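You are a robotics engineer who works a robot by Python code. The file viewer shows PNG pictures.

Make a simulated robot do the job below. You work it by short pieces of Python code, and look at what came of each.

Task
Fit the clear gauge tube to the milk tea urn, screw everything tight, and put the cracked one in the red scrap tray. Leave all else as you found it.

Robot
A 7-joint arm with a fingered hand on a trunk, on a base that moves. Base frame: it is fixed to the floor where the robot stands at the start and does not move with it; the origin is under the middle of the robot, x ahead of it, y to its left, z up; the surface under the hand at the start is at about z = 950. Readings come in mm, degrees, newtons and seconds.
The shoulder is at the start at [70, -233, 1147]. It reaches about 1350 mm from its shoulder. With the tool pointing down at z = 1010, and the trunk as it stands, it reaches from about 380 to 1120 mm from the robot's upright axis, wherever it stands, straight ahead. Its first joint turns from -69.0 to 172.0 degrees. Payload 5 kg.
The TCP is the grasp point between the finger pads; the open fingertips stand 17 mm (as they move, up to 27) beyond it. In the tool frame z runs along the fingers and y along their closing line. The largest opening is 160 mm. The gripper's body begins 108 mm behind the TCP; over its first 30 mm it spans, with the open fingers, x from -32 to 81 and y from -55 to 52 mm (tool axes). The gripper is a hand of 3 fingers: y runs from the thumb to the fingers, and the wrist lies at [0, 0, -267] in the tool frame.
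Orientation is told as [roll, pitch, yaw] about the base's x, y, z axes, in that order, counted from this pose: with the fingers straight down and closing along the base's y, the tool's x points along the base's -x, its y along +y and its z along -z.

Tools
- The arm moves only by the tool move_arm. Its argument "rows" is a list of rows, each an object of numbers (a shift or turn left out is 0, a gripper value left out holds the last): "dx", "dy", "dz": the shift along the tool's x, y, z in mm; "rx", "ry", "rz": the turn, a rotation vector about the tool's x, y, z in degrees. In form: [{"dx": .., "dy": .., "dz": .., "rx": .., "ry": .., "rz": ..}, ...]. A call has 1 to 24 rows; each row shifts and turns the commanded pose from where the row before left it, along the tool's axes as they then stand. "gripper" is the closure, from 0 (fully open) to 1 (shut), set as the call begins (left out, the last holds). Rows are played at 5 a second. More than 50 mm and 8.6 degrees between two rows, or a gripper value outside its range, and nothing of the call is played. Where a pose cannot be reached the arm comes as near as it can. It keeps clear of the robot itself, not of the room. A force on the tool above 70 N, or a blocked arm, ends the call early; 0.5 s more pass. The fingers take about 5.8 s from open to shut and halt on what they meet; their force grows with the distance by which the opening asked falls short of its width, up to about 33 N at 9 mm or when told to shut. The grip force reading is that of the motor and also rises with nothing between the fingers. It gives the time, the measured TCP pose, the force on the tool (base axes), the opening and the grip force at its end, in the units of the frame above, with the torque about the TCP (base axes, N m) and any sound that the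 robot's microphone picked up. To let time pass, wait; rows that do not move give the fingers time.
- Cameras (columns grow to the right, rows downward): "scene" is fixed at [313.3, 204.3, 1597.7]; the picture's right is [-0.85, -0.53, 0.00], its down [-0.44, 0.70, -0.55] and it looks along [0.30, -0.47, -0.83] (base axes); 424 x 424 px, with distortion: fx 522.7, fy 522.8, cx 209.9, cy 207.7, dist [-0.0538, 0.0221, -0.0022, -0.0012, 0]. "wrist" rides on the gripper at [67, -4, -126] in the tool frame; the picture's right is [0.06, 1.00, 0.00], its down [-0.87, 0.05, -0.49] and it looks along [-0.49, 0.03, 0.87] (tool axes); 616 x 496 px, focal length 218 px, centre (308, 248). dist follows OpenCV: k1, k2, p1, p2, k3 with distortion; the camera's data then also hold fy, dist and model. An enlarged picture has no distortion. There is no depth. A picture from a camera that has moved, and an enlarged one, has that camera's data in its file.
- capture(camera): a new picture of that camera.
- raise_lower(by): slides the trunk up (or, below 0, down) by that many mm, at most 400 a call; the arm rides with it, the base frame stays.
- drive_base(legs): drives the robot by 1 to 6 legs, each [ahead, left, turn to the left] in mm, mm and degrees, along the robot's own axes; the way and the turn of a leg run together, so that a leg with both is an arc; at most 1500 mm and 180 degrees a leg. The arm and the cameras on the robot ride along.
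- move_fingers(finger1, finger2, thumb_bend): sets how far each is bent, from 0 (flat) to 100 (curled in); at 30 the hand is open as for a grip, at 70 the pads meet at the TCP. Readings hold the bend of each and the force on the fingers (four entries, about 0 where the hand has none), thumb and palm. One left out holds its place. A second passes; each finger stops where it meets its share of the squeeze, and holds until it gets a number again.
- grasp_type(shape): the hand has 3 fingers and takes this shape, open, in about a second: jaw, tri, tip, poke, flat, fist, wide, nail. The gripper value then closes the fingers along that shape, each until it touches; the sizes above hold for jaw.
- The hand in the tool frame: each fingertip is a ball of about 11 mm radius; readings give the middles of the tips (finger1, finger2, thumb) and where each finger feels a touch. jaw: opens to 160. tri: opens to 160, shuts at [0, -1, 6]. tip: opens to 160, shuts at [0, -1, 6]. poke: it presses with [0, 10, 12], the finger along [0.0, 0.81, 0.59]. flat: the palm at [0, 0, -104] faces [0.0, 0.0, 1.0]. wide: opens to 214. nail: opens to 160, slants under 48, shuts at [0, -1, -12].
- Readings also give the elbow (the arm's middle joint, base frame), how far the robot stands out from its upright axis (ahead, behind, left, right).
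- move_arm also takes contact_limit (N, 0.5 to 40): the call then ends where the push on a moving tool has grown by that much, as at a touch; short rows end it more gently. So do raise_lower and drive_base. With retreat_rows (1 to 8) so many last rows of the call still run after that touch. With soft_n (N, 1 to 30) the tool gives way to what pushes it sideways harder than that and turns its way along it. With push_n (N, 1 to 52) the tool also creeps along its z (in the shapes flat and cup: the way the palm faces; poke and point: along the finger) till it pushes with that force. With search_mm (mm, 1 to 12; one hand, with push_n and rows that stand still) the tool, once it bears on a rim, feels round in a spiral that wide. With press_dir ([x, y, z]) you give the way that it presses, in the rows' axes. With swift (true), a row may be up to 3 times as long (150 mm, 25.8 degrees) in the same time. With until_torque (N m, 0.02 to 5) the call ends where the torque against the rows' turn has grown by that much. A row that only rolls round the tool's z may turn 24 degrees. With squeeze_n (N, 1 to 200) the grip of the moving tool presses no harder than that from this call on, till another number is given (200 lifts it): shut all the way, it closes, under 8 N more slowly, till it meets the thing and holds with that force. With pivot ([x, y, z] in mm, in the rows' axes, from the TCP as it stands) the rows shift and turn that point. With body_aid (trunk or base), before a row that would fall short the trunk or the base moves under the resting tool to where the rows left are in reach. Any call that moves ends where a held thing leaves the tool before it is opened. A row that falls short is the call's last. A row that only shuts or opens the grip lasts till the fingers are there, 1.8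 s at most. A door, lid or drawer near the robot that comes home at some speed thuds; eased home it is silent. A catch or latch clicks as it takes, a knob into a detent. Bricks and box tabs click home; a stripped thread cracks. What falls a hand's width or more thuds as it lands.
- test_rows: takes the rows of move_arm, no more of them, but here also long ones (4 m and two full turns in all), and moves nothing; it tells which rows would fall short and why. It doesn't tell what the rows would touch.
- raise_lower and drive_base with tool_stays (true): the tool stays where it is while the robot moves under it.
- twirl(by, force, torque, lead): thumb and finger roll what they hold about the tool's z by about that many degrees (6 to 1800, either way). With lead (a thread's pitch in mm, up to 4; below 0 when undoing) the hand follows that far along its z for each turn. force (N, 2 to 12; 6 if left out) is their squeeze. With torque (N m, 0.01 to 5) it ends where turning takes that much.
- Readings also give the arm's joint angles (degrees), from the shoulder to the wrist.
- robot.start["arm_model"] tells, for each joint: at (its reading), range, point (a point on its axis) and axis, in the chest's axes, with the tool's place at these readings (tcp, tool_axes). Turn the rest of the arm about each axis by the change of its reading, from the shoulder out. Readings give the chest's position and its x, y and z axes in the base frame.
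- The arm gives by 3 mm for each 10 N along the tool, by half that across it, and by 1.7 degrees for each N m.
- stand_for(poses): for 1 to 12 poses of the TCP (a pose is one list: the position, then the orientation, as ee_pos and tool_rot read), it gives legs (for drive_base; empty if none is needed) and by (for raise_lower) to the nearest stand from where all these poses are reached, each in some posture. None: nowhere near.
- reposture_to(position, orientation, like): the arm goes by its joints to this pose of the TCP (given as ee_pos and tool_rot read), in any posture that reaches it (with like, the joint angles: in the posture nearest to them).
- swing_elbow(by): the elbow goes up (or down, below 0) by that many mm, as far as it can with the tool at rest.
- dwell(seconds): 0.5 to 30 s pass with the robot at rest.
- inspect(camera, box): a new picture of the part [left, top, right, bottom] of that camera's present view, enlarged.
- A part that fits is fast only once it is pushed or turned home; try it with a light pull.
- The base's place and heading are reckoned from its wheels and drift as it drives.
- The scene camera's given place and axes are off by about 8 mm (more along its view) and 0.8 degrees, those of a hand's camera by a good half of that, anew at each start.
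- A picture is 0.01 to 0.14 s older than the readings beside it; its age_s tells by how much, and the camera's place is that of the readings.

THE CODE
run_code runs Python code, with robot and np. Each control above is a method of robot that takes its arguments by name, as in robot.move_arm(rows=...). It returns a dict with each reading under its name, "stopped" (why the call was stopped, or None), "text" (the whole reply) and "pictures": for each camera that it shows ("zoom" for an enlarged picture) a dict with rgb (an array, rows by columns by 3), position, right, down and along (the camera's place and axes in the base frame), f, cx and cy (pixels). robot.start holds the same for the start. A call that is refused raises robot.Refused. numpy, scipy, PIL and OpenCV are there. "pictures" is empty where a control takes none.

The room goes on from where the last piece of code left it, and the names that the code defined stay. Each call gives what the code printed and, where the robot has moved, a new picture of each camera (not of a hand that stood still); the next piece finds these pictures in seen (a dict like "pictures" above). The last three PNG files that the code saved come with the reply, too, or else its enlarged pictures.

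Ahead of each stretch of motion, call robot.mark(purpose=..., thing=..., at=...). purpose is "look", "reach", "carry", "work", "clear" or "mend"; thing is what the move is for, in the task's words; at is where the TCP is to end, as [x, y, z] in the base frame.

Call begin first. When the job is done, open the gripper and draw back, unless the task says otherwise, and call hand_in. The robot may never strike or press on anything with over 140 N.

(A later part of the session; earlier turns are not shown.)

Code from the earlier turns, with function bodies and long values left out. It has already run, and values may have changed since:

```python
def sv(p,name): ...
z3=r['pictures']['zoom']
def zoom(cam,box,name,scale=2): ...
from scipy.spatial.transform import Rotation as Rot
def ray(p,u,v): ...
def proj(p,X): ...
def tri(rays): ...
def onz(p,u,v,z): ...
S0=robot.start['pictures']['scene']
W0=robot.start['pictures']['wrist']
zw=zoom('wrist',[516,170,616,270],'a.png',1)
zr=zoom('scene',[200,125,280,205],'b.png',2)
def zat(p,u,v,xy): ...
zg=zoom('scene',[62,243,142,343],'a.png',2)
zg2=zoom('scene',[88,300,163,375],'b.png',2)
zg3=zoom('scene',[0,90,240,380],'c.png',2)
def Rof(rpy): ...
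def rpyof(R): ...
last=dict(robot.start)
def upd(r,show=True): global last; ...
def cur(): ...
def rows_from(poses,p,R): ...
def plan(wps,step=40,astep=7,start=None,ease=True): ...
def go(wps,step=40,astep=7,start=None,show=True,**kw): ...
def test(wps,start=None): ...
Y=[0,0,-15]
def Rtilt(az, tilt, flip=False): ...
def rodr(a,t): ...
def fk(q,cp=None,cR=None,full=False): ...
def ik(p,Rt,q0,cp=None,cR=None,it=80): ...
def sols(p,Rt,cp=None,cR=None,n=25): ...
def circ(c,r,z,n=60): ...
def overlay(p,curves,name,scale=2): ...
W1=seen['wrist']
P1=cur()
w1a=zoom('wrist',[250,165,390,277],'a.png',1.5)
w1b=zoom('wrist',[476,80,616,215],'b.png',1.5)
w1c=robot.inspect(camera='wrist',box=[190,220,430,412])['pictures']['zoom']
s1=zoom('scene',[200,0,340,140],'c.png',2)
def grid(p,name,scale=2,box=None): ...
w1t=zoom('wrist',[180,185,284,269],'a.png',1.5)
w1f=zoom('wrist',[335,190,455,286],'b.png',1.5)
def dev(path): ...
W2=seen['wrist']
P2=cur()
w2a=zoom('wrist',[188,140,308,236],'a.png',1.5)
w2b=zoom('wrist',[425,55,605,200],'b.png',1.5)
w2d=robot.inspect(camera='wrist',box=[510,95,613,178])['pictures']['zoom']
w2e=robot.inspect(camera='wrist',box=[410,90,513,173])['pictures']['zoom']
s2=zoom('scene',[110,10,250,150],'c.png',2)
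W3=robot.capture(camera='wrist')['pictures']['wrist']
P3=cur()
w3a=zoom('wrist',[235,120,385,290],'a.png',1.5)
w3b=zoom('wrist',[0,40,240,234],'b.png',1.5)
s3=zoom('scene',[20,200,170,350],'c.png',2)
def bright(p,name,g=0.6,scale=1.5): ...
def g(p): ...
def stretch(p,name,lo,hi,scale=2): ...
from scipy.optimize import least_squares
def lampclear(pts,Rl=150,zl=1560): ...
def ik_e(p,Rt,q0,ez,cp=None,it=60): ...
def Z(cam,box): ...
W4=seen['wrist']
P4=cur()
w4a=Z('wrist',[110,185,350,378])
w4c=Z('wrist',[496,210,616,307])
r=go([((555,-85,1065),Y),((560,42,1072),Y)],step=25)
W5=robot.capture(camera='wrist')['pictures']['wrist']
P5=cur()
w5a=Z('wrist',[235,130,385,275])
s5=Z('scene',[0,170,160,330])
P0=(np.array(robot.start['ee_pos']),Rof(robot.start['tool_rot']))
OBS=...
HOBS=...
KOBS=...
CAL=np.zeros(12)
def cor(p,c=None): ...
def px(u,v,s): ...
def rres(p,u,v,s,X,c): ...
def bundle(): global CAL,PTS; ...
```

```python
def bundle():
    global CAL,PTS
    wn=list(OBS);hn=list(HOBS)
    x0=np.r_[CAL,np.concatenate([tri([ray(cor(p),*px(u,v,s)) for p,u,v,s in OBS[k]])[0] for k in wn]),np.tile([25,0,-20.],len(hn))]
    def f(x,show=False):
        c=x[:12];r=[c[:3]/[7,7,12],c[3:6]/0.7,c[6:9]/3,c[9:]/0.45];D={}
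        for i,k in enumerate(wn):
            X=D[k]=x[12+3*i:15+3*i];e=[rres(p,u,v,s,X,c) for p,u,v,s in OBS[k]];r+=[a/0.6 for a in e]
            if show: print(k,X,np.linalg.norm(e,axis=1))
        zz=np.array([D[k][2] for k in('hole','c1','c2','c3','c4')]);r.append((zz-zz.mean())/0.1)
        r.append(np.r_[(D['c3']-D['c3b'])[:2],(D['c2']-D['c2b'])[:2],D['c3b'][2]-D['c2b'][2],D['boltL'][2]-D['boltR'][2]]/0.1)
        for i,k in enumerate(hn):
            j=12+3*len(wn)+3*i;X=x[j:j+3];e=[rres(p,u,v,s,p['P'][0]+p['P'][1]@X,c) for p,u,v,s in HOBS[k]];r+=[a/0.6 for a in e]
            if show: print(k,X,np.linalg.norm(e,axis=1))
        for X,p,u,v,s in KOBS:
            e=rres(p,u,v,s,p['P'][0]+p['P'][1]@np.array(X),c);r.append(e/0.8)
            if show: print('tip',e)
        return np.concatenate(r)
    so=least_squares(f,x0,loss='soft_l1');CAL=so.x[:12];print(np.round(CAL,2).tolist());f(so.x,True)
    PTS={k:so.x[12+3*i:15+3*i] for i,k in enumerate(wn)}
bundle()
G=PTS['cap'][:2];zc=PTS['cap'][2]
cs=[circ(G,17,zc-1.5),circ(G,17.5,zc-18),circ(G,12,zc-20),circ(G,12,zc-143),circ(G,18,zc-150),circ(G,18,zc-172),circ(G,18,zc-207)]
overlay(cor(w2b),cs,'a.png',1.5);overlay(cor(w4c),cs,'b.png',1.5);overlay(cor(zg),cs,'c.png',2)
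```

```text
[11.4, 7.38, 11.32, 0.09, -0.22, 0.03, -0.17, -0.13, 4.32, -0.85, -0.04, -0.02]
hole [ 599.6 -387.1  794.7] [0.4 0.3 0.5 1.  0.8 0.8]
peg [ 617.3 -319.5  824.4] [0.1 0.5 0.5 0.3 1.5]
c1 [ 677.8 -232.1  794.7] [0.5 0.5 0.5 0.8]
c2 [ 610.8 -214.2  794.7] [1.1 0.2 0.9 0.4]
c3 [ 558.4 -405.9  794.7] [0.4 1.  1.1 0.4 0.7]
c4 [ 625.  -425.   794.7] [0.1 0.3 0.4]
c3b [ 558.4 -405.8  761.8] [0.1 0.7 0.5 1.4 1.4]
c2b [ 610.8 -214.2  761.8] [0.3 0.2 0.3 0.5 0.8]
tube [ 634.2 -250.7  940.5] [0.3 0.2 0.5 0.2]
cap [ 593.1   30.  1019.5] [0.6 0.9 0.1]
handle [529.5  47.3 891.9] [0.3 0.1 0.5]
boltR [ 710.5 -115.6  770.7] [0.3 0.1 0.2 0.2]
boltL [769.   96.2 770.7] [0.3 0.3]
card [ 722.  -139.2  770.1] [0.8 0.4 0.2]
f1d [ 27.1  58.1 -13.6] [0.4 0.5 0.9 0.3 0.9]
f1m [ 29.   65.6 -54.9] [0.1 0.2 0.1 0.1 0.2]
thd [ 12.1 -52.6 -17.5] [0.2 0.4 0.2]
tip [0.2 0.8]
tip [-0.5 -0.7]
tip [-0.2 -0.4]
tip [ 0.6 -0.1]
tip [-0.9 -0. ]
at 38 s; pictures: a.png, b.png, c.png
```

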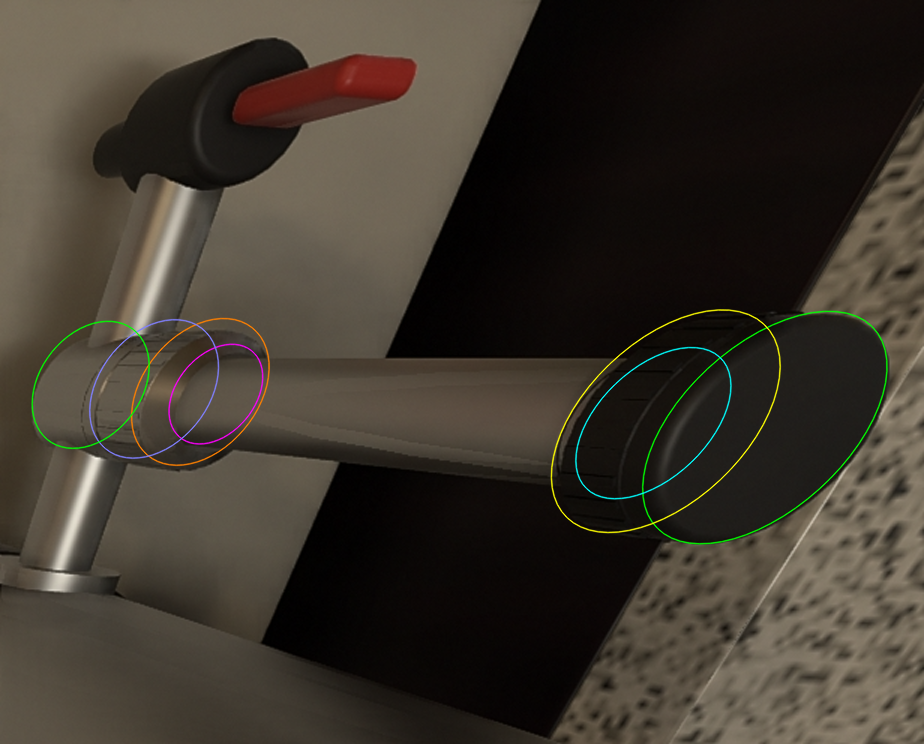

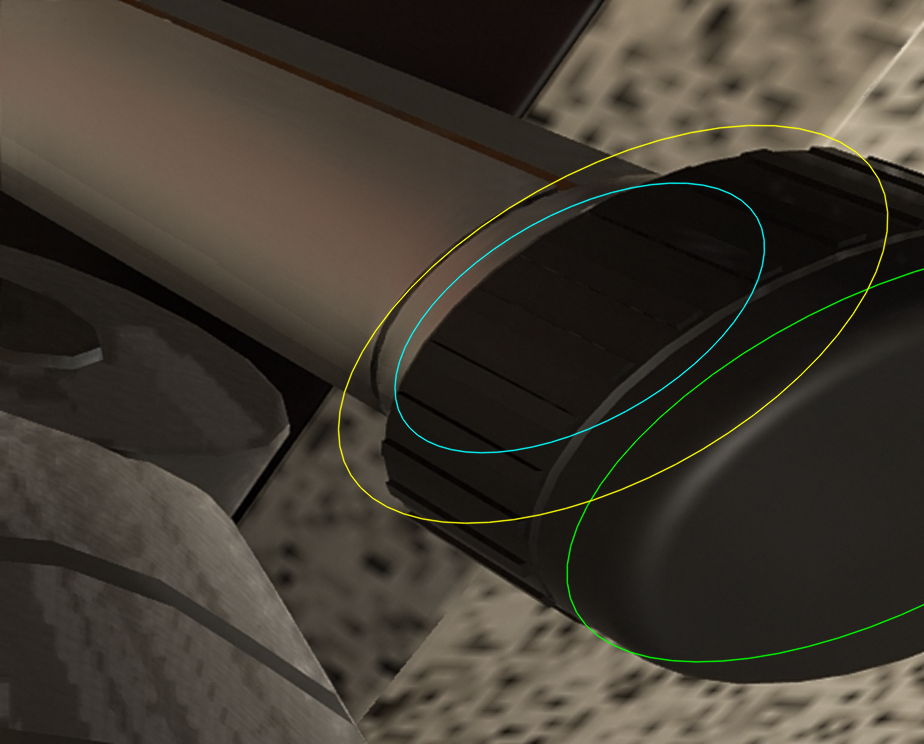

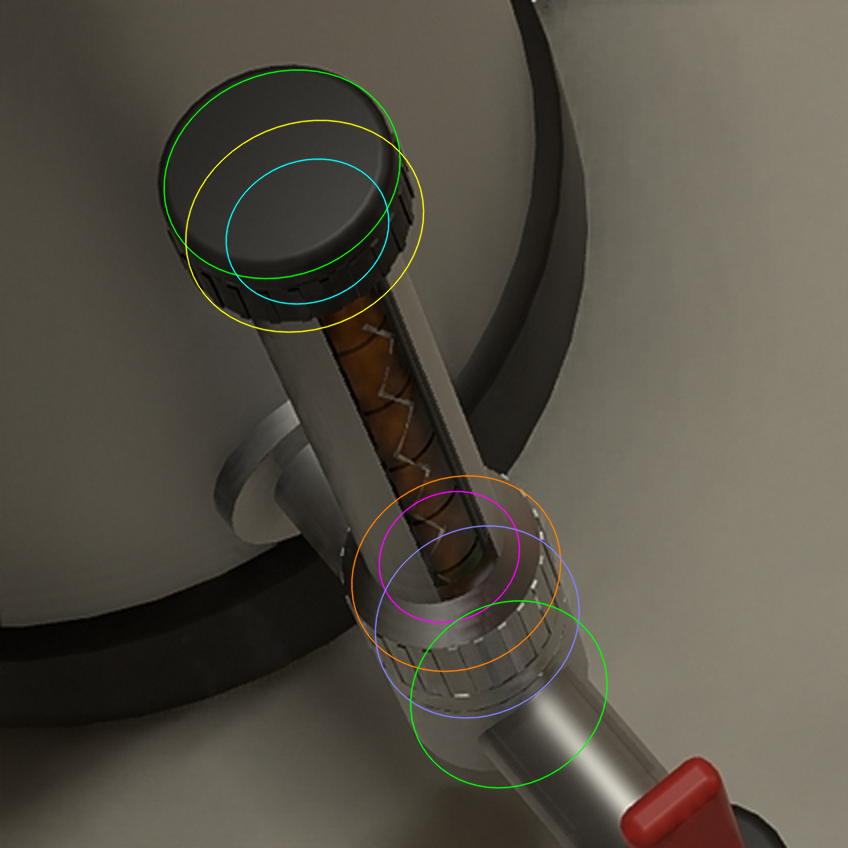

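```python
SIL=[(w2b,1.5,[(280,358),(600,359),(240,450),(550,485)]),(zg,2,[(256,322),(345,525),(405,265),(487,468)]),(w5a,1.5,[(372,488),(392,360),(483,492),(474,360)]),(w1b,1.5,[(870,400),(920,406),(790,503),(920,520)]),(w4c,1.5,[(10,195),(370,408),(260,0),(640,167)]),(w3a,1.5,[(680,297),(730,347),(740,238),(800,279)])]
def bundle(show=True):
    global CAL,PTS,PN
    wn=list(OBS);hn=list(HOBS)
    keys=sorted({tuple(p['P'][0]) for k in OBS for p,*_ in OBS[k] if p['cam']=='wrist'})
    nb=12+3*len(wn)+3*len(hn)
    x0=np.r_[CAL,np.concatenate([tri([ray(cor(p),*px(u,v,s)) for p,u,v,s in OBS[k]])[0] for k in wn]),np.tile([25,0,-20.],len(hn)),12,np.zeros(6*len(keys))]
    def f(x,show=False):
        c=x[:12];pn=x[nb+1:].reshape(-1,6);r=[c[:3]/[7,7,12],c[3:6]/0.7,c[6:9]/3,c[9:]/0.45,(pn/[.4,.4,.4,.08,.08,.08]).ravel()];D={}
        def cc(p):
            if p['cam']=='scene' or tuple(p['P'][0]) not in keys: return c
            return c+np.r_[np.zeros(6),pn[keys.index(tuple(p['P'][0]))]]
        for i,k in enumerate(wn):
            X=D[k]=x[12+3*i:15+3*i];e=[rres(p,u,v,s,X,cc(p)) for p,u,v,s in OBS[k]];r+=[a/0.4 for a in e]
            if show: print(k,X,np.linalg.norm(e,axis=1))
        zz=np.array([D[k][2] for k in('hole','c1','c2','c3','c4')]);r.append((zz-zz.mean())/0.1)
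        r.append(np.r_[(D['c3']-D['c3b'])[:2],(D['c2']-D['c2b'])[:2],D['c3b'][2]-D['c2b'][2],D['boltL'][2]-D['boltR'][2]]/0.1)
        for p,s,uv in SIL:
            q=cor(p,cc(p));e=[]
            for u,v in uv:
                o,d=ray(q,*px(u,v,s));w=D['cap'][:2]-o[:2];e.append(abs(d[0]*w[1]-d[1]*w[0])/np.linalg.norm(d[:2])-x[nb])
            r.append(np.array(e)/0.25)
            if show: print('sil',np.array(e))
        for i,k in enumerate(hn):
            j=12+3*len(wn)+3*i;X=x[j:j+3];e=[rres(p,u,v,s,p['P'][0]+p['P'][1]@X,c) for p,u,v,s in HOBS[k]];r+=[a/0.6 for a in e]
            if show: print(k,X,np.linalg.norm(e,axis=1))
        for X,p,u,v,s in KOBS:
            e=rres(p,u,v,s,p['P'][0]+p['P'][1]@np.array(X),c);r.append(e/0.8)
            if show: print('tip',e)
        return np.concatenate(r)
    so=least_squares(f,x0,loss='soft_l1',max_nfev=25);CAL=so.x[:12];print(np.round(CAL,2).tolist(),so.x[nb]);f(so.x,show)
    PTS={k:so.x[12+3*i:15+3*i] for i,k in enumerate(wn)};print(np.round(so.x[nb+1:].reshape(-1,6),2).tolist())
bundle()
```

```text
[13.73, 3.64, 17.43, -0.11, -0.2, -0.18, -2.79, 0.44, 7.28, -0.43, 0.01, -0.15] 11.49529443661055
hole [ 597.7 -388.   794.4] [1.  0.5 0.3 0.3 0.5 0.1]
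peg [ 615.7 -320.9  823.8] [0.4 0.4 0.3 0.1 2. ]
c1 [ 675.1 -234.1  794.5] [0.3 0.2 0.2 0.5]
c2 [ 608.  -216.2  795.1] [0.8 0.2 0.2 1. ]
c3 [ 557.  -407.   793.8] [0.  0.5 0.6 0.6 0.6]
c4 [ 623.4 -425.4  794.5] [0.1 0.1 0. ]
c3b [ 557.  -406.9  762.2] [0.3 0.3 0.6 0.5 0.5]
c2b [ 609.  -216.2  761.2] [0.6 0.3 0.3 0.5 0.2]
tube [ 632.9 -252.8  939.1] [0.3 0.2 0.2 0.1]
cap [ 592.5   26.1 1017.6] [0.3 0.9 0.1]
handle [528.1  43.3 890.9] [0.4 0.3 0.3]
boltR [ 707.9 -118.4  769.3] [0.8 0.5 0.2 0.3]
boltL [765.5  92.7 769. ] [0.4 0.2]
card [ 720.1 -142.2  766.8] [0.3 0.3 0.1]
sil [-1.6 -1.2 -0.3 -0.7]
sil [0.  1.1 0.4 0.6]
sil [0.1 0.1 0.7 0.3]
sil [-1.  -1.2 -0.2 -1.1]
sil [0.5 0.3 1.  0. ]
sil [ 0.4 -1.5 -0.9  0.1]
f1d [24.9 51.9 -9.5] [4.5 2.  0.7 1.3 2.3]
f1m [ 15.2  46.6 -22.7] [ 7.6  8.9 10.7 14.  44.2]
thd [ 24.  -26.9 -39.6] [17.   6.2 12.2]
tip [1.9 1. ]
tip [ 2.9 -0.5]
tip [3.  0.4]
tip [-0.3 -0.4]
tip [-2.9 -0.3]
[[0.12, 0.03, 0.14, -0.03, 0.14, -0.04], [0.25, 0.17, -0.18, -0.01, 0.25, 0.07], [-1.39, 0.14, 0.13, 0.02, -0.04, -0.02], [-0.09, -0.23, -0.88, -0.0, -0.18, 0.01], [-0.18, -0.02, -0.29, 0.04, -0.08, 0.03], [-0.03, 0.11, 0.35, -0.02, -0.0, -0.03]]
at 38 s; pictures: none, as the robot has not moved
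```

```python
def bundle(show=True,leansd=2,pnsd=(.4,.15)):
    global CAL,PTS,PN
    wn=list(OBS);hn=list(HOBS)
    keys=sorted({tuple(p['P'][0]) for k in OBS for p,*_ in OBS[k] if p['cam']=='wrist'})
    nb=12+3*len(wn)+3*len(hn)
    x0=np.r_[CAL,np.concatenate([tri([ray(cor(p),*px(u,v,s)) for p,u,v,s in OBS[k]])[0] for k in wn]),27,58,-13.6,29,65.6,-55,12,-52.6,-17.5,12,0,0,np.zeros(6*len(keys))]
    def f(x,show=False):
        c=x[:12];pn=x[nb+3:].reshape(-1,6);r=[c[:3]/[7,7,12],c[3:6]/0.7,c[6:9]/3,c[9:]/0.45,(pn/np.repeat(pnsd,3)).ravel(),x[nb+1:nb+3]/leansd];D={}
        ax=np.r_[np.radians(x[nb+1:nb+3]),1]
        def cc(p):
            if p['cam']=='scene' or tuple(p['P'][0]) not in keys: return c
            return c+np.r_[np.zeros(6),pn[keys.index(tuple(p['P'][0]))]]
        for i,k in enumerate(wn):
            X=D[k]=x[12+3*i:15+3*i];e=[rres(p,u,v,s,X,cc(p)) for p,u,v,s in OBS[k]];r+=[a/0.4 for a in e]
            if show: print(k,X,np.linalg.norm(e,axis=1))
        zz=np.array([D[k][2] for k in('hole','c1','c2','c3','c4')]);r.append((zz-zz.mean())/0.1)
        r.append(np.r_[(D['c3']-D['c3b'])[:2],(D['c2']-D['c2b'])[:2],D['c3b'][2]-D['c2b'][2],D['boltL'][2]-D['boltR'][2]]/0.1)
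        for p,s,uv in SIL:
            q=cor(p,cc(p));e=[]
            for u,v in uv:
                o,d=ray(q,*px(u,v,s));nn=np.cross(d,ax);e.append(abs(nn@(D['cap']-o))/np.linalg.norm(nn)-x[nb])
            r.append(np.array(e)/0.25)
            if show: print('sil',np.array(e))
        for i,k in enumerate(hn):
            j=12+3*len(wn)+3*i;X=x[j:j+3];e=[rres(p,u,v,s,p['P'][0]+p['P'][1]@X,c) for p,u,v,s in HOBS[k]];r+=[a/0.6 for a in e]
            if show: print(k,X,np.linalg.norm(e,axis=1))
        for X,p,u,v,s in KOBS:
            e=rres(p,u,v,s,p['P'][0]+p['P'][1]@np.array(X),c);r.append(e/0.8)
            if show: print('tip',e)
        return np.concatenate(r)
    so=least_squares(f,x0,method='lm');CAL=so.x[:12];print('cost',so.cost,np.round(CAL,2).tolist(),np.round(so.x[nb:nb+3],2).tolist());f(so.x,show)
    PTS={k:so.x[12+3*i:15+3*i] for i,k in enumerate(wn)};print(PTS['cap'],PTS['tube']);print(np.round(so.x[nb+3:].reshape(-1,6),2).tolist())
OBS['peg']=OBS['peg'][:4]
bundle(False,0.01);bundle(True,2)
```

```text
cost 127.90094062001087 [6.43, 1.3, 10.63, -0.4, 0.26, -0.37, -0.34, 2.06, 4.32, 0.02, -0.01, -0.13] [11.41, -0.0, 0.0]
[ 592.2   30.1 1020. ] [ 632.9 -250.8  939.1]
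[[-0.03, 0.08, 0.26, -0.04, 0.03, -0.04], [0.03, 0.06, -0.06, -0.03, 0.14, 0.07], [-0.06, 0.3, 0.38, 0.0, -0.03, 0.04], [0.32, -0.62, -0.5, 0.07, -0.18, -0.03], [-0.21, 0.15, -0.27, 0.04, 0.01, 0.04], [-0.09, 0.34, 0.15, -0.11, 0.01, -0.0]]
cost 125.9401929927773 [7.04, 3.67, 11.3, -0.2, 0.19, -0.28, -0.19, 1.56, 4.3, -0.18, -0.07, -0.13] [11.41, -0.27, 0.21]
hole [ 596.6 -386.7  794.8] [0.3 0.4 0.2 0.2 0.4 0.1]
peg [ 614.9 -319.2  824.7] [0.5 0.3 0.2 0.2]
c1 [ 674.6 -232.   794.8] [0.1 0.4 0.  0.2]
c2 [ 607.6 -214.1  794.9] [0.9 0.2 0.3 0.6]
c3 [ 555.5 -406.   794.8] [0.3 0.4 0.4 0.2 0.2]
c4 [ 622.4 -424.6  794.8] [0.1 0.1 0.1]
c3b [ 555.6 -406.   761.9] [0.1 0.2 0.4 0.4 0.3]
c2b [ 607.6 -214.1  761.9] [0.3 0.1 0.2 0.2 0.2]
tube [ 633.3 -251.1  939.4] [0.4 0.1 0.2 0.2]
cap [ 592.4   30.2 1019.7] [0.4 0.7 0.2]
handle [527.5  47.1 893. ] [0.2 0.2 0.3]
boltR [ 707.5 -115.9  768.3] [0.5 0.2 0.3 0.3]
boltL [765.7  96.1 768.3] [0.2 0.2]
card [ 719.1 -139.6  767.4] [0.3 0.3 0.2]
sil [-0.7 -1.  -1.  -0.6]
sil [0.3 1.1 0.4 0.9]
sil [0.5 0.4 0.6 0.4]
sil [-0.5 -0.8 -0.4 -1. ]
sil [ 0.6  0.8  1.2 -0.1]
sil [ 0.5 -1.  -0.5  0. ]
f1d [ 27.   58.  -13.7] [0.5 0.4 0.6 0.4 0.7]
f1m [ 28.5  65.6 -54.9] [0.1 0.3 0.1 0.3 0.4]
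thd [ 11.6 -52.7 -17.5] [0.3 0.5 0.5]
tip [0.4 0.7]
tip [-0.5 -0.7]
tip [-0.1 -0.2]
tip [0.5 0.2]
tip [-0.6 -0.1]
[ 592.4   30.2 1019.7] [ 633.3 -251.1  939.4]
[[-0.05, 0.11, 0.2, -0.04, 0.03, -0.02], [0.05, 0.06, -0.07, -0.02, 0.15, 0.08], [-0.01, 0.25, 0.44, 0.0, -0.05, 0.01], [0.29, -0.5, -0.35, 0.04, -0.18, -0.02], [-0.26, 0.14, -0.19, 0.04, 0.01, 0.05], [-0.09, 0.29, -0.06, -0.11, 0.01, -0.0]]
at 38 s; pictures: none, as the robot has not moved
```

```python
G=np.array([592.3,30.1]);Y=[0,0,-15]
r=go([((590,31,1052),Y),((*G,1040),Y),((*G,1018),Y)],step=12,gripper=0.7)
def ftw(): 
    p,R=cur();return np.array(last['fingertips'])@R.T+p
print(ftw(),r['elbow'])
w6=Z('wrist',[238,185,378,298]);s6=Z('scene',[20,200,160,340])
cs=[circ(G,17,1018.5),circ(G,17.5,1005.5)]+[x[None] for x in ftw()]
overlay(cor(w6),cs,'a.png',1.5);overlay(cor(s6),cs,'b.png',2)
```

```text
{'stopped': None, 'clock': 39.7, 'ee_pos': [593.8, 30.7, 1019.6], 'tool_rot': [0.0, -0.1, -15.2], 'wrist_force': [0.3, 0.6, 0.7], 'moment': [0.0, -0.01, 0.02], 'gripper_width': 47.7, 'grip_force': 0.0, 'fingertips': [[15.0, 35.7, 5.9], [-15.0, 35.1, 5.9], [-0.5, -36.4, 4.7]], 'finger forces': [0.0, 0.1, 0.0, 0.0, 0.0, 0.0], 'joint angles': [143.6, 17.8, -110.1, 111.2, -68.8, 46.1, 108.1]}
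  | joints allow a turn about the tool's z of: [60.0, -290.0] | stops so far: 1
[[ 588.7   69.1 1013.7]
 [ 617.5   60.6 1013.7]
 [ 584.7   -4.6 1014.9]] [404.8, -369.0, 1433.5]
at 40 s; pictures: scene, wrist, a.png, b.png
```

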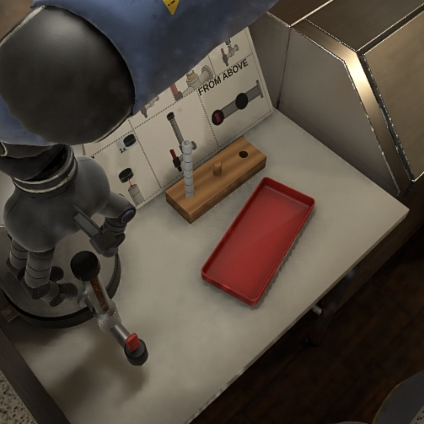

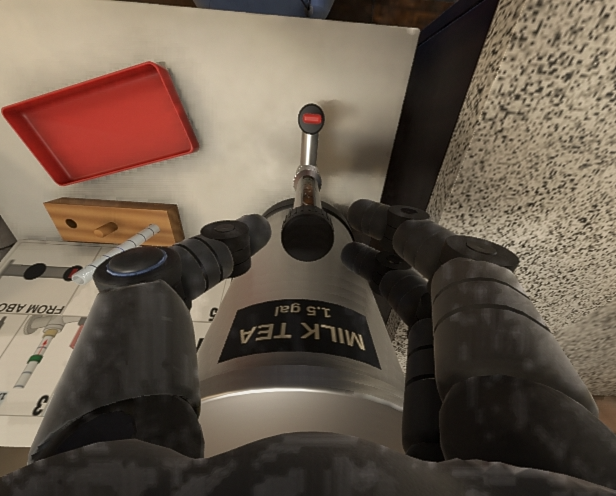

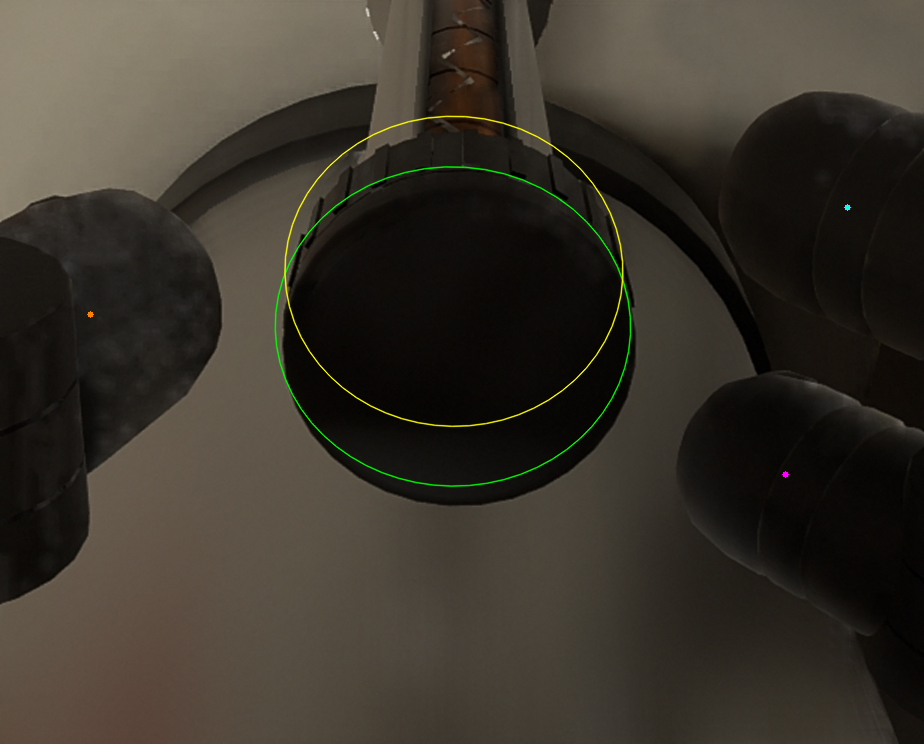

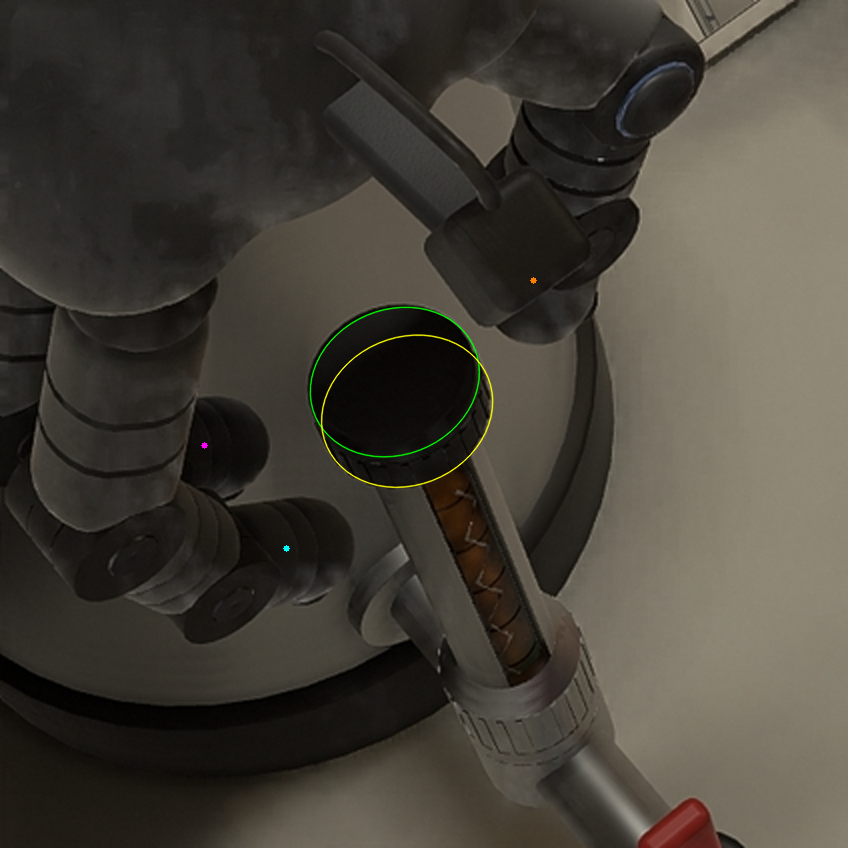

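```python
robot.mark(purpose='work',thing='gauge cap',at=[593,30,1025])
r=upd(robot.twirl(by=-100,force=10,lead=-2.5))
w7=Z('wrist',[238,165,378,278]);s7=Z('scene',[50,235,140,325])
bright(w7,'a.png');bright(s7,'b.png',scale=2)
```

```text
{'stopped': 'the force on the tool changed by as much as was asked; the commanded pose is now the measured one', 'clock': 77.7, 'ee_pos': [543.5, 12.0, 1059.4], 'tool_rot': [2.2, -5.1, 88.2], 'wrist_force': [-11.5, 0.9, -1.4], 'moment': [0.01, 0.12, 0.03], 'gripper_width': 158.8, 'grip_force': 0.1, 'fingertips': [[14.8, 90.8, 5.9], [-15.2, 89.7, 6.0], [-0.6, -90.9, 4.7]], 'finger forces': [0.0, 0.0, 0.0, 0.0, 11.8, 0.0], 'joint angles': [148.3, 23.9, -109.7, 116.0, -62.9, 51.3, 9.3]}
  | touch: [-, -, [1.6, -100.7, -4.0]] | stops so far: 1 | stopped: the force on the tool changed by as much as was asked; the commanded pose is now the measured one | fingers rolled: -52.0 | strokes: 2
at 78 s; pictures: scene, wrist, a.png, b.png
```

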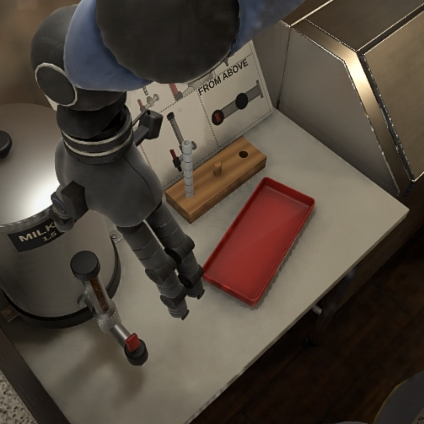

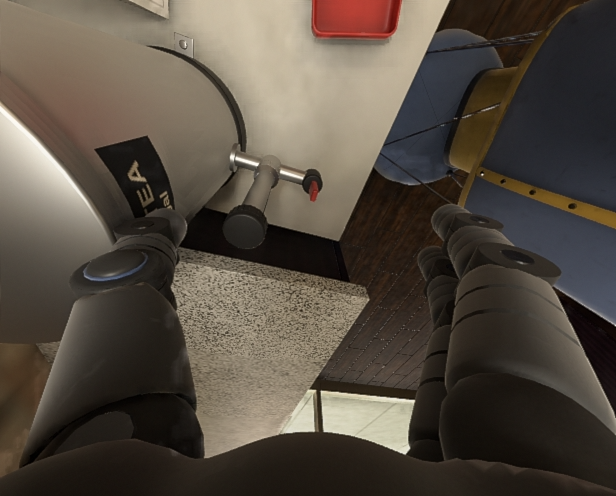

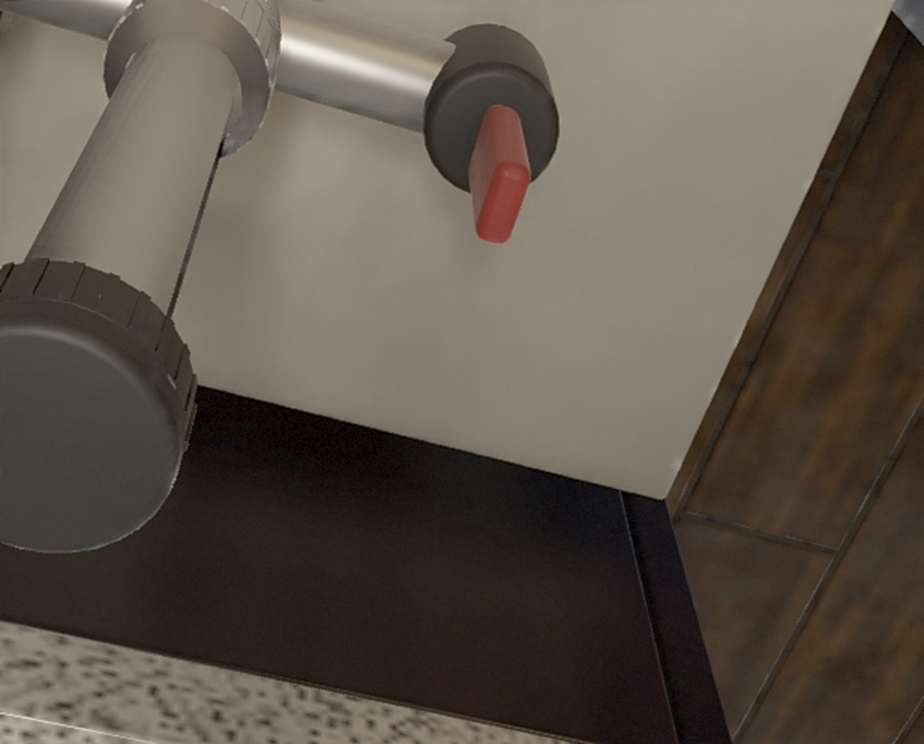

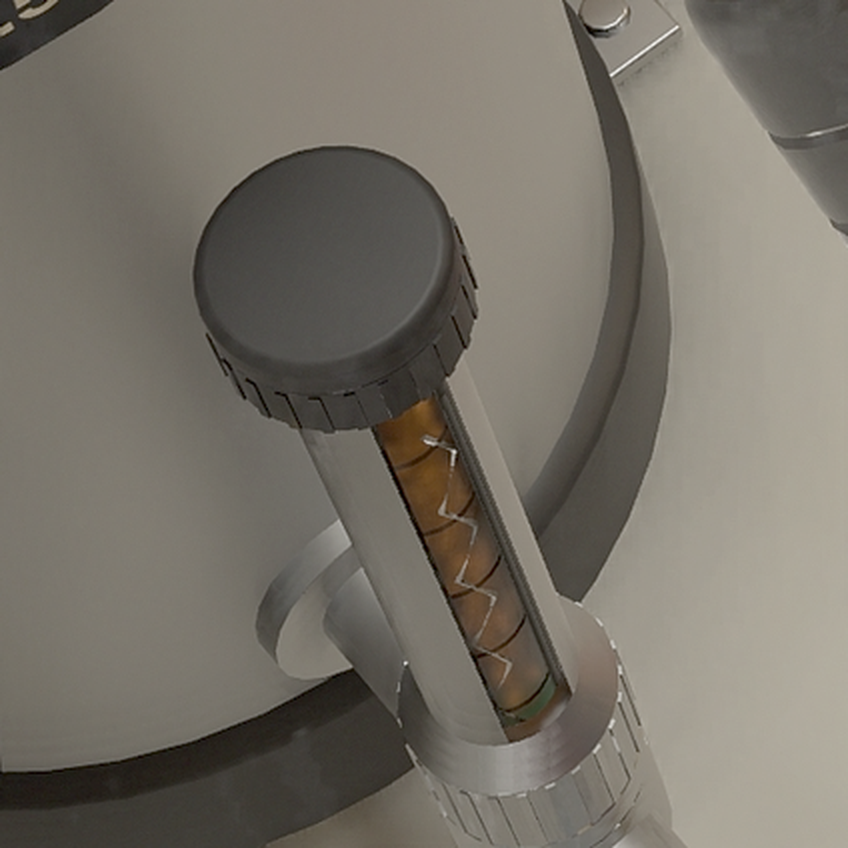

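```python
print(last['text']);print(ftw())
W7=seen['wrist'];W7['cam']='wrist';W7['P']=cur();w7b=Z('wrist',[200,140,340,253]);w7c=Z('wrist',[120,0,240,97])
robot.mark(purpose='mend',thing='hand off the urn, back over the gauge cap',at=[550,35,1062])
r=go([((528,14,1064),[0,0,88])],step=8,gripper=0.7)
r=go([((545,35,1062),[0,0,-15])],step=20,astep=7)
print(ftw())
```

```text
clock: 77.7
ee_pos: [543.5, 12.0, 1059.4]
tool_rot: [2.2, -5.1, 88.2]
wrist_force: [-11.5, 0.9, -1.4]
moment: [0.01, 0.12, 0.03]
gripper_width: 158.8
grip_force: 0.1
shape: tip
bend: [30.0, 30.0, 30.0]
finger forces: [0.0, 0.0, 0.0, 0.0, 11.8, 0.0]
fingertips: [[14.8, 90.8, 5.9], [-15.2, 89.7, 6.0], [-0.6, -90.9, 4.7]]
touch: [-, -, [1.6, -100.7, -4.0]]
joint angles: [148.3, 23.9, -109.7, 116.0, -62.9, 51.3, 9.3]
elbow: [358.6, -424.4, 1446.6]
trunk travel left (down, up): [-394.0, 546.0]
robot x, y, heading: [-1.8, 3.1, 0.1]
stands out: [648.0, 280.0, 280.0, 518.0]
chest position: [2.4, -2.0, 1002.9]
chest axes: [[1.0, 0.0002, -0.0022], [-0.0002, 1.0, 0.0026], [0.0022, -0.0026, 1.0]]
stops so far: 1
stopped: the force on the tool changed by as much as was asked; the commanded pose is now the measured one
fingers rolled: -52.0
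strokes: 2
[[ 452.1    0.3 1055.7]
 [ 454.2   30.2 1058.2]
 [ 634.1   10.5 1051.3]]
{'stopped': None, 'clock': 79.0, 'ee_pos': [530.7, 11.4, 1063.8], 'tool_rot': [-0.1, -0.1, 87.7], 'wrist_force': [0.1, 0.2, 0.1], 'moment': [0.0, 0.01, -0.03], 'gripper_width': 95.0, 'grip_force': 0.1, 'fingertips': [[16.0, 51.3, 6.7], [-15.3, 52.1, 6.6], [0.2, -62.7, 5.0]], 'finger forces': [0.0, 0.0, 0.0, 0.0, 0.0, 0.1], 'joint angles': [150.9, 20.6, -109.7, 116.4, -65.9, 51.8, 9.4]}
  | joints allow a turn about the tool's z of: [160.0, -190.0] | stops so far: 1
{'stopped': None, 'clock': 83.0, 'ee_pos': [544.6, 36.4, 1060.7], 'tool_rot': [-0.1, 0.2, -14.9], 'wrist_force': [0.3, 0.4, 0.1], 'moment': [-0.02, 0.02, -0.01], 'gripper_width': 49.0, 'grip_force': 0.0, 'fingertips': [[14.5, 34.3, 6.0], [-15.7, 33.5, 5.9], [-0.4, -36.1, 4.7]], 'finger forces': [0.1, 0.0, 0.0, 0.1, 0.0, 0.0], 'joint angles': [147.8, 18.2, -107.3, 113.3, -69.2, 50.8, 110.8]}
  | joints allow a turn about the tool's z of: [60.0, -290.0] | stops so far: 1
[[ 539.4   73.3 1054.7]
 [ 568.4   64.7 1054.7]
 [ 535.7    1.4 1056.1]]
at 83 s; pictures: scene, wrist, 079_zoom.png, 080_zoom.png
```

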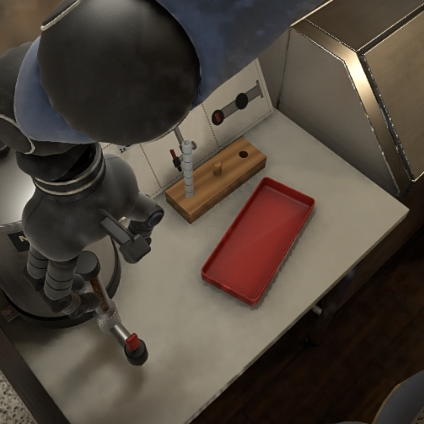

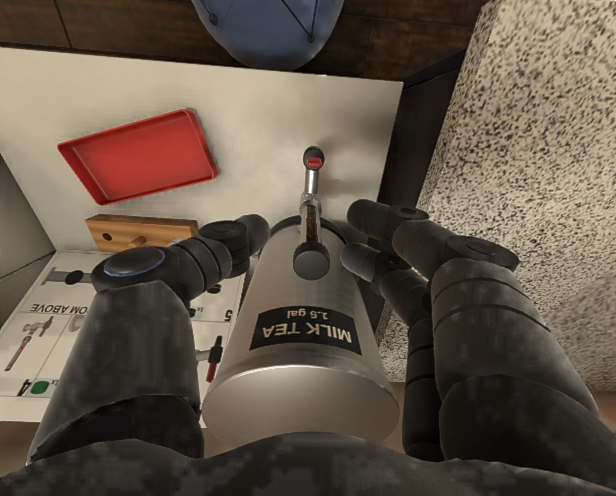

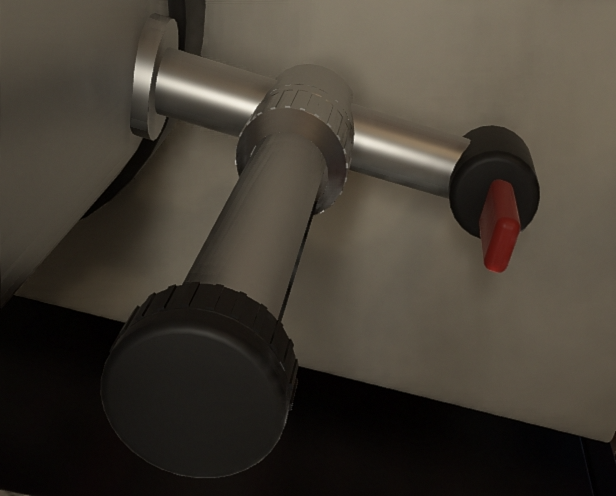

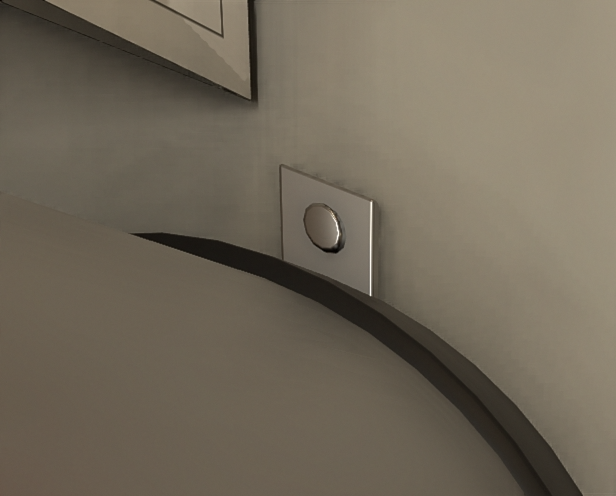

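```python
def tool_tri(obs):
    rr=[]
    for p,u,v,s in obs:
        o,d=ray(cor(p),*px(u,v,s));P,R=p['P'];rr.append((R.T@(o-P),R.T@d))
    return tri(rr)
print('thumb mid',tool_tri([(W1,117,267,1),(s5,758,207,2)]),tool_tri([(W1,134,262,1),(s6,655,99,2)]),'finger mid',tool_tri([(W1,480,247,1),(s6,134,555,2)]))
print('cap',tri([ray(cor(w7b),193,409),ray(cor(w6),*px(459,345,1.5)),ray(cor(w2b),*px(770,428,1.5))]))
robot.mark(purpose='reach',thing='gauge cap',at=[593,30,1018])
G=np.array([592.8,30.2])
r=go([((590,31,1052),[0,0,-38]),((*G,1042),[0,0,-41]),((*G,1018),[0,0,-41])],step=12,contact_limit=8)
w8=Z('wrist',[238,185,378,298]);s8=Z('scene',[0,160,180,340])
cs=[circ(G,17,1018.5),circ(G,17.5,1005.5)]+[x[None] for x in ftw()]
overlay(cor(w8),cs,'a.png',1.5);overlay(cor(s8),cs,'b.png',2)
```

```text
thumb mid (array([ 17.9, -66.2, -63.4]), [0.7064292681666797, 0.7064292681666656]) (array([ 17.3, -63.7, -59. ]), [0.830698253963493, 0.8306982539634904]) finger mid (array([ 28.7,  61.6, -53.8]), [0.6428371835934024, 0.6428371835933792])
cap (array([ 593. ,   31.1, 1020.1]), [2.7397768849815156, 0.5895096996336989, 2.228769797715429])
{'stopped': None, 'clock': 86.5, 'ee_pos': [594.7, 31.0, 1020.2], 'tool_rot': [0.0, -0.2, -40.9], 'wrist_force': [-0.3, -0.2, 0.1], 'moment': [0.02, -0.01, 0.0], 'gripper_width': 49.0, 'grip_force': 0.0, 'fingertips': [[14.5, 34.3, 6.0], [-15.7, 33.5, 5.9], [-0.4, -36.1, 4.7]], 'finger forces': [0.1, 0.0, 0.0, 0.1, 0.1, 0.0], 'joint angles': [144.8, 17.3, -111.9, 111.3, -66.9, 46.7, 134.3]}
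  | joints allow a turn about the tool's z of: [40.0, -320.0] | stops so far: 1
at 86 s; pictures: scene, wrist, a.png, b.png
```

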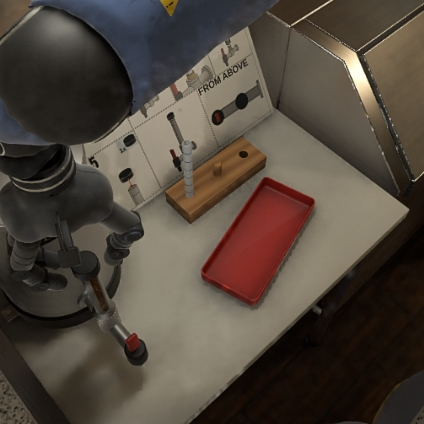

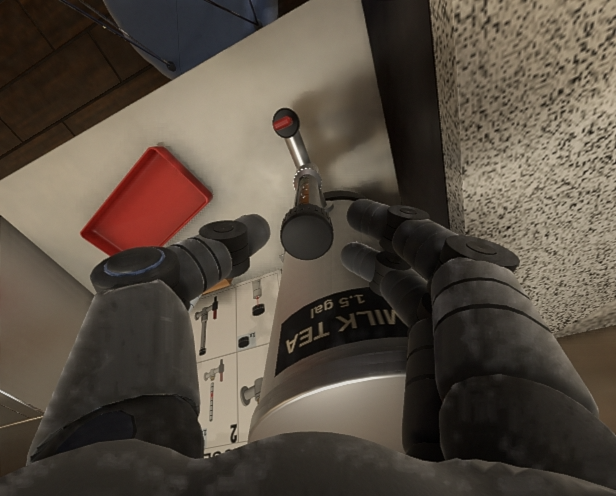

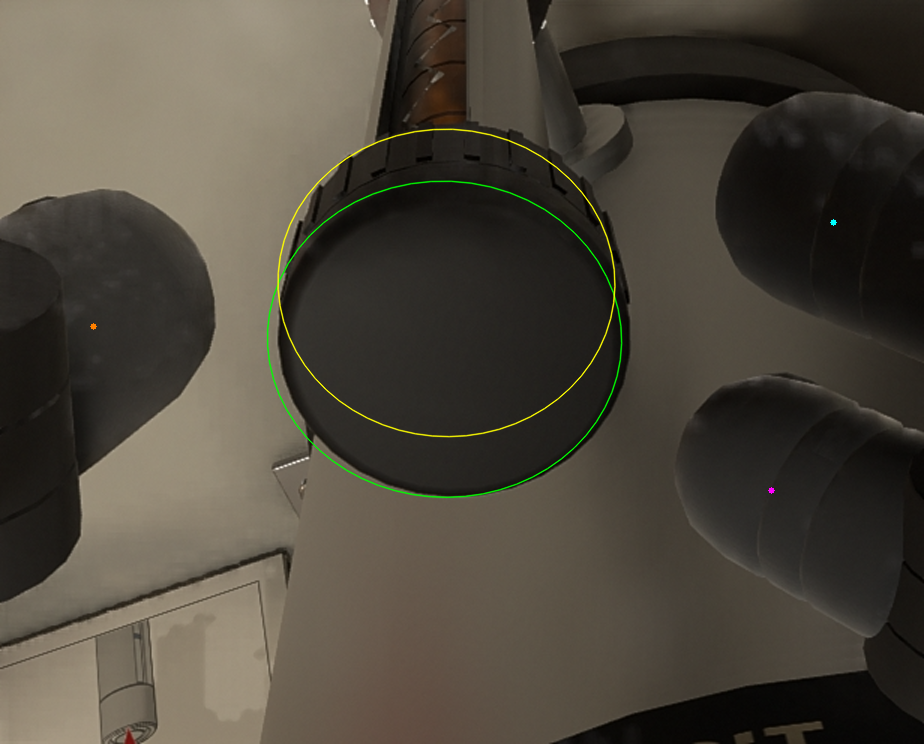

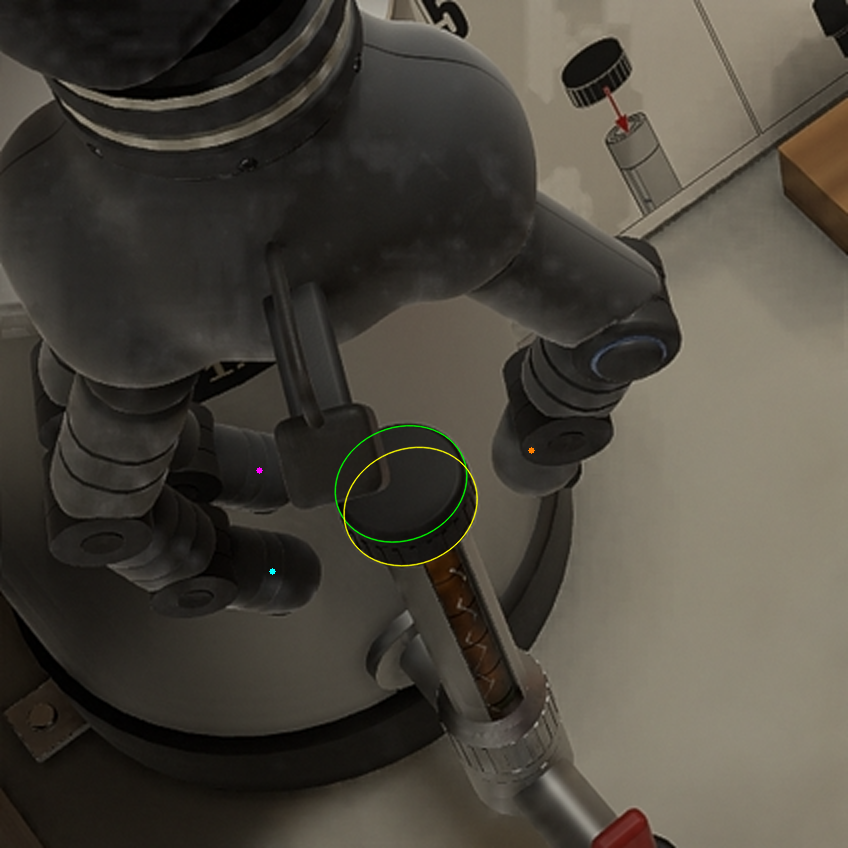

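```python
def brief(r,tag=''):
    upd(r,False)
    ex=[l for l in r['text'].split('\n') if l.split(':')[0] not in ('clock','ee_pos','tool_rot','wrist_force','moment','gripper_width','grip_force','shape','bend','finger forces','fingertips','joint angles','elbow','trunk travel left (down, up)','robot x, y, heading','stands out','chest position','chest axes','stops so far','touch',"joints allow a turn about the tool's z of")]
    print(tag,r['clock'],r['ee_pos'],r['tool_rot'],'F',r['wrist_force'],'M',r['moment'],'w',r['gripper_width'],'ff',r['finger forces'],ex)
    return r
def shift(d,n=1,rz=0,hold=0,tag='',**kw):
    p,R=cur();d=np.array(d,float)/n;rows=[]
    for i in range(n):
        t=R.T@d;rows.append(dict(dx=float(t[0]),dy=float(t[1]),dz=float(t[2]),rz=rz/n));R=R@Rot.from_euler('z',rz/n,degrees=True).as_matrix()
    return brief(robot.move_arm(rows=rows+[{'dx':0}]*hold,**kw),tag)
robot.mark(purpose='work',thing='gauge cap',at=[593,31,1025])
r=shift([-1.2,-0.2,-1.8],hold=5,gripper=1,squeeze_n=20,tag='grip');print(r['fingertips'],r.get('touch'))
w9=Z('wrist',[238,185,378,298])
r=shift([0,0,0.5],n=6,rz=-60,contact_limit=15,tag='turn');print(r['fingertips'],r.get('touch'))
w10=Z('wrist',[238,185,378,298]);bright(w9,'a.png');bright(w10,'b.png')
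```

```text
grip 88.2 [592.2, 31.5, 1017.3] [0.0, -0.2, -40.9] F [-0.6, 0.5, -0.2] M [0.01, 0.02, -0.01] w 28.0 ff [1.2, 0.9, 0.0, 0.0, 1.8, 0.0] ['mean force: [-0.02, 0.04, 0.09]']
[[15.3, 20.3, 5.8], [-15.2, 21.9, 5.4], [0.1, -27.1, 5.8]] [[9.6, 12.0, 4.9], [-9.6, 14.5, 4.7], [-0.9, -16.9, 2.2]]
turn 89.8 [591.9, 29.8, 1017.6] [-0.2, -0.3, 18.9] F [0.9, -3.1, 0.8] M [0.06, 0.05, 0.0] w 24.9 ff [8.2, 8.6, 0.1, 0.1, 19.2, 0.1] []
[[15.3, 19.1, 5.7], [-14.7, 20.4, 6.7], [0.0, -25.6, 3.7]] [[10.4, 11.9, 5.9], [-11.2, 12.7, 5.0], [-0.6, -17.5, 3.4]]
at 90 s; pictures: scene, wrist, a.png, b.png
```

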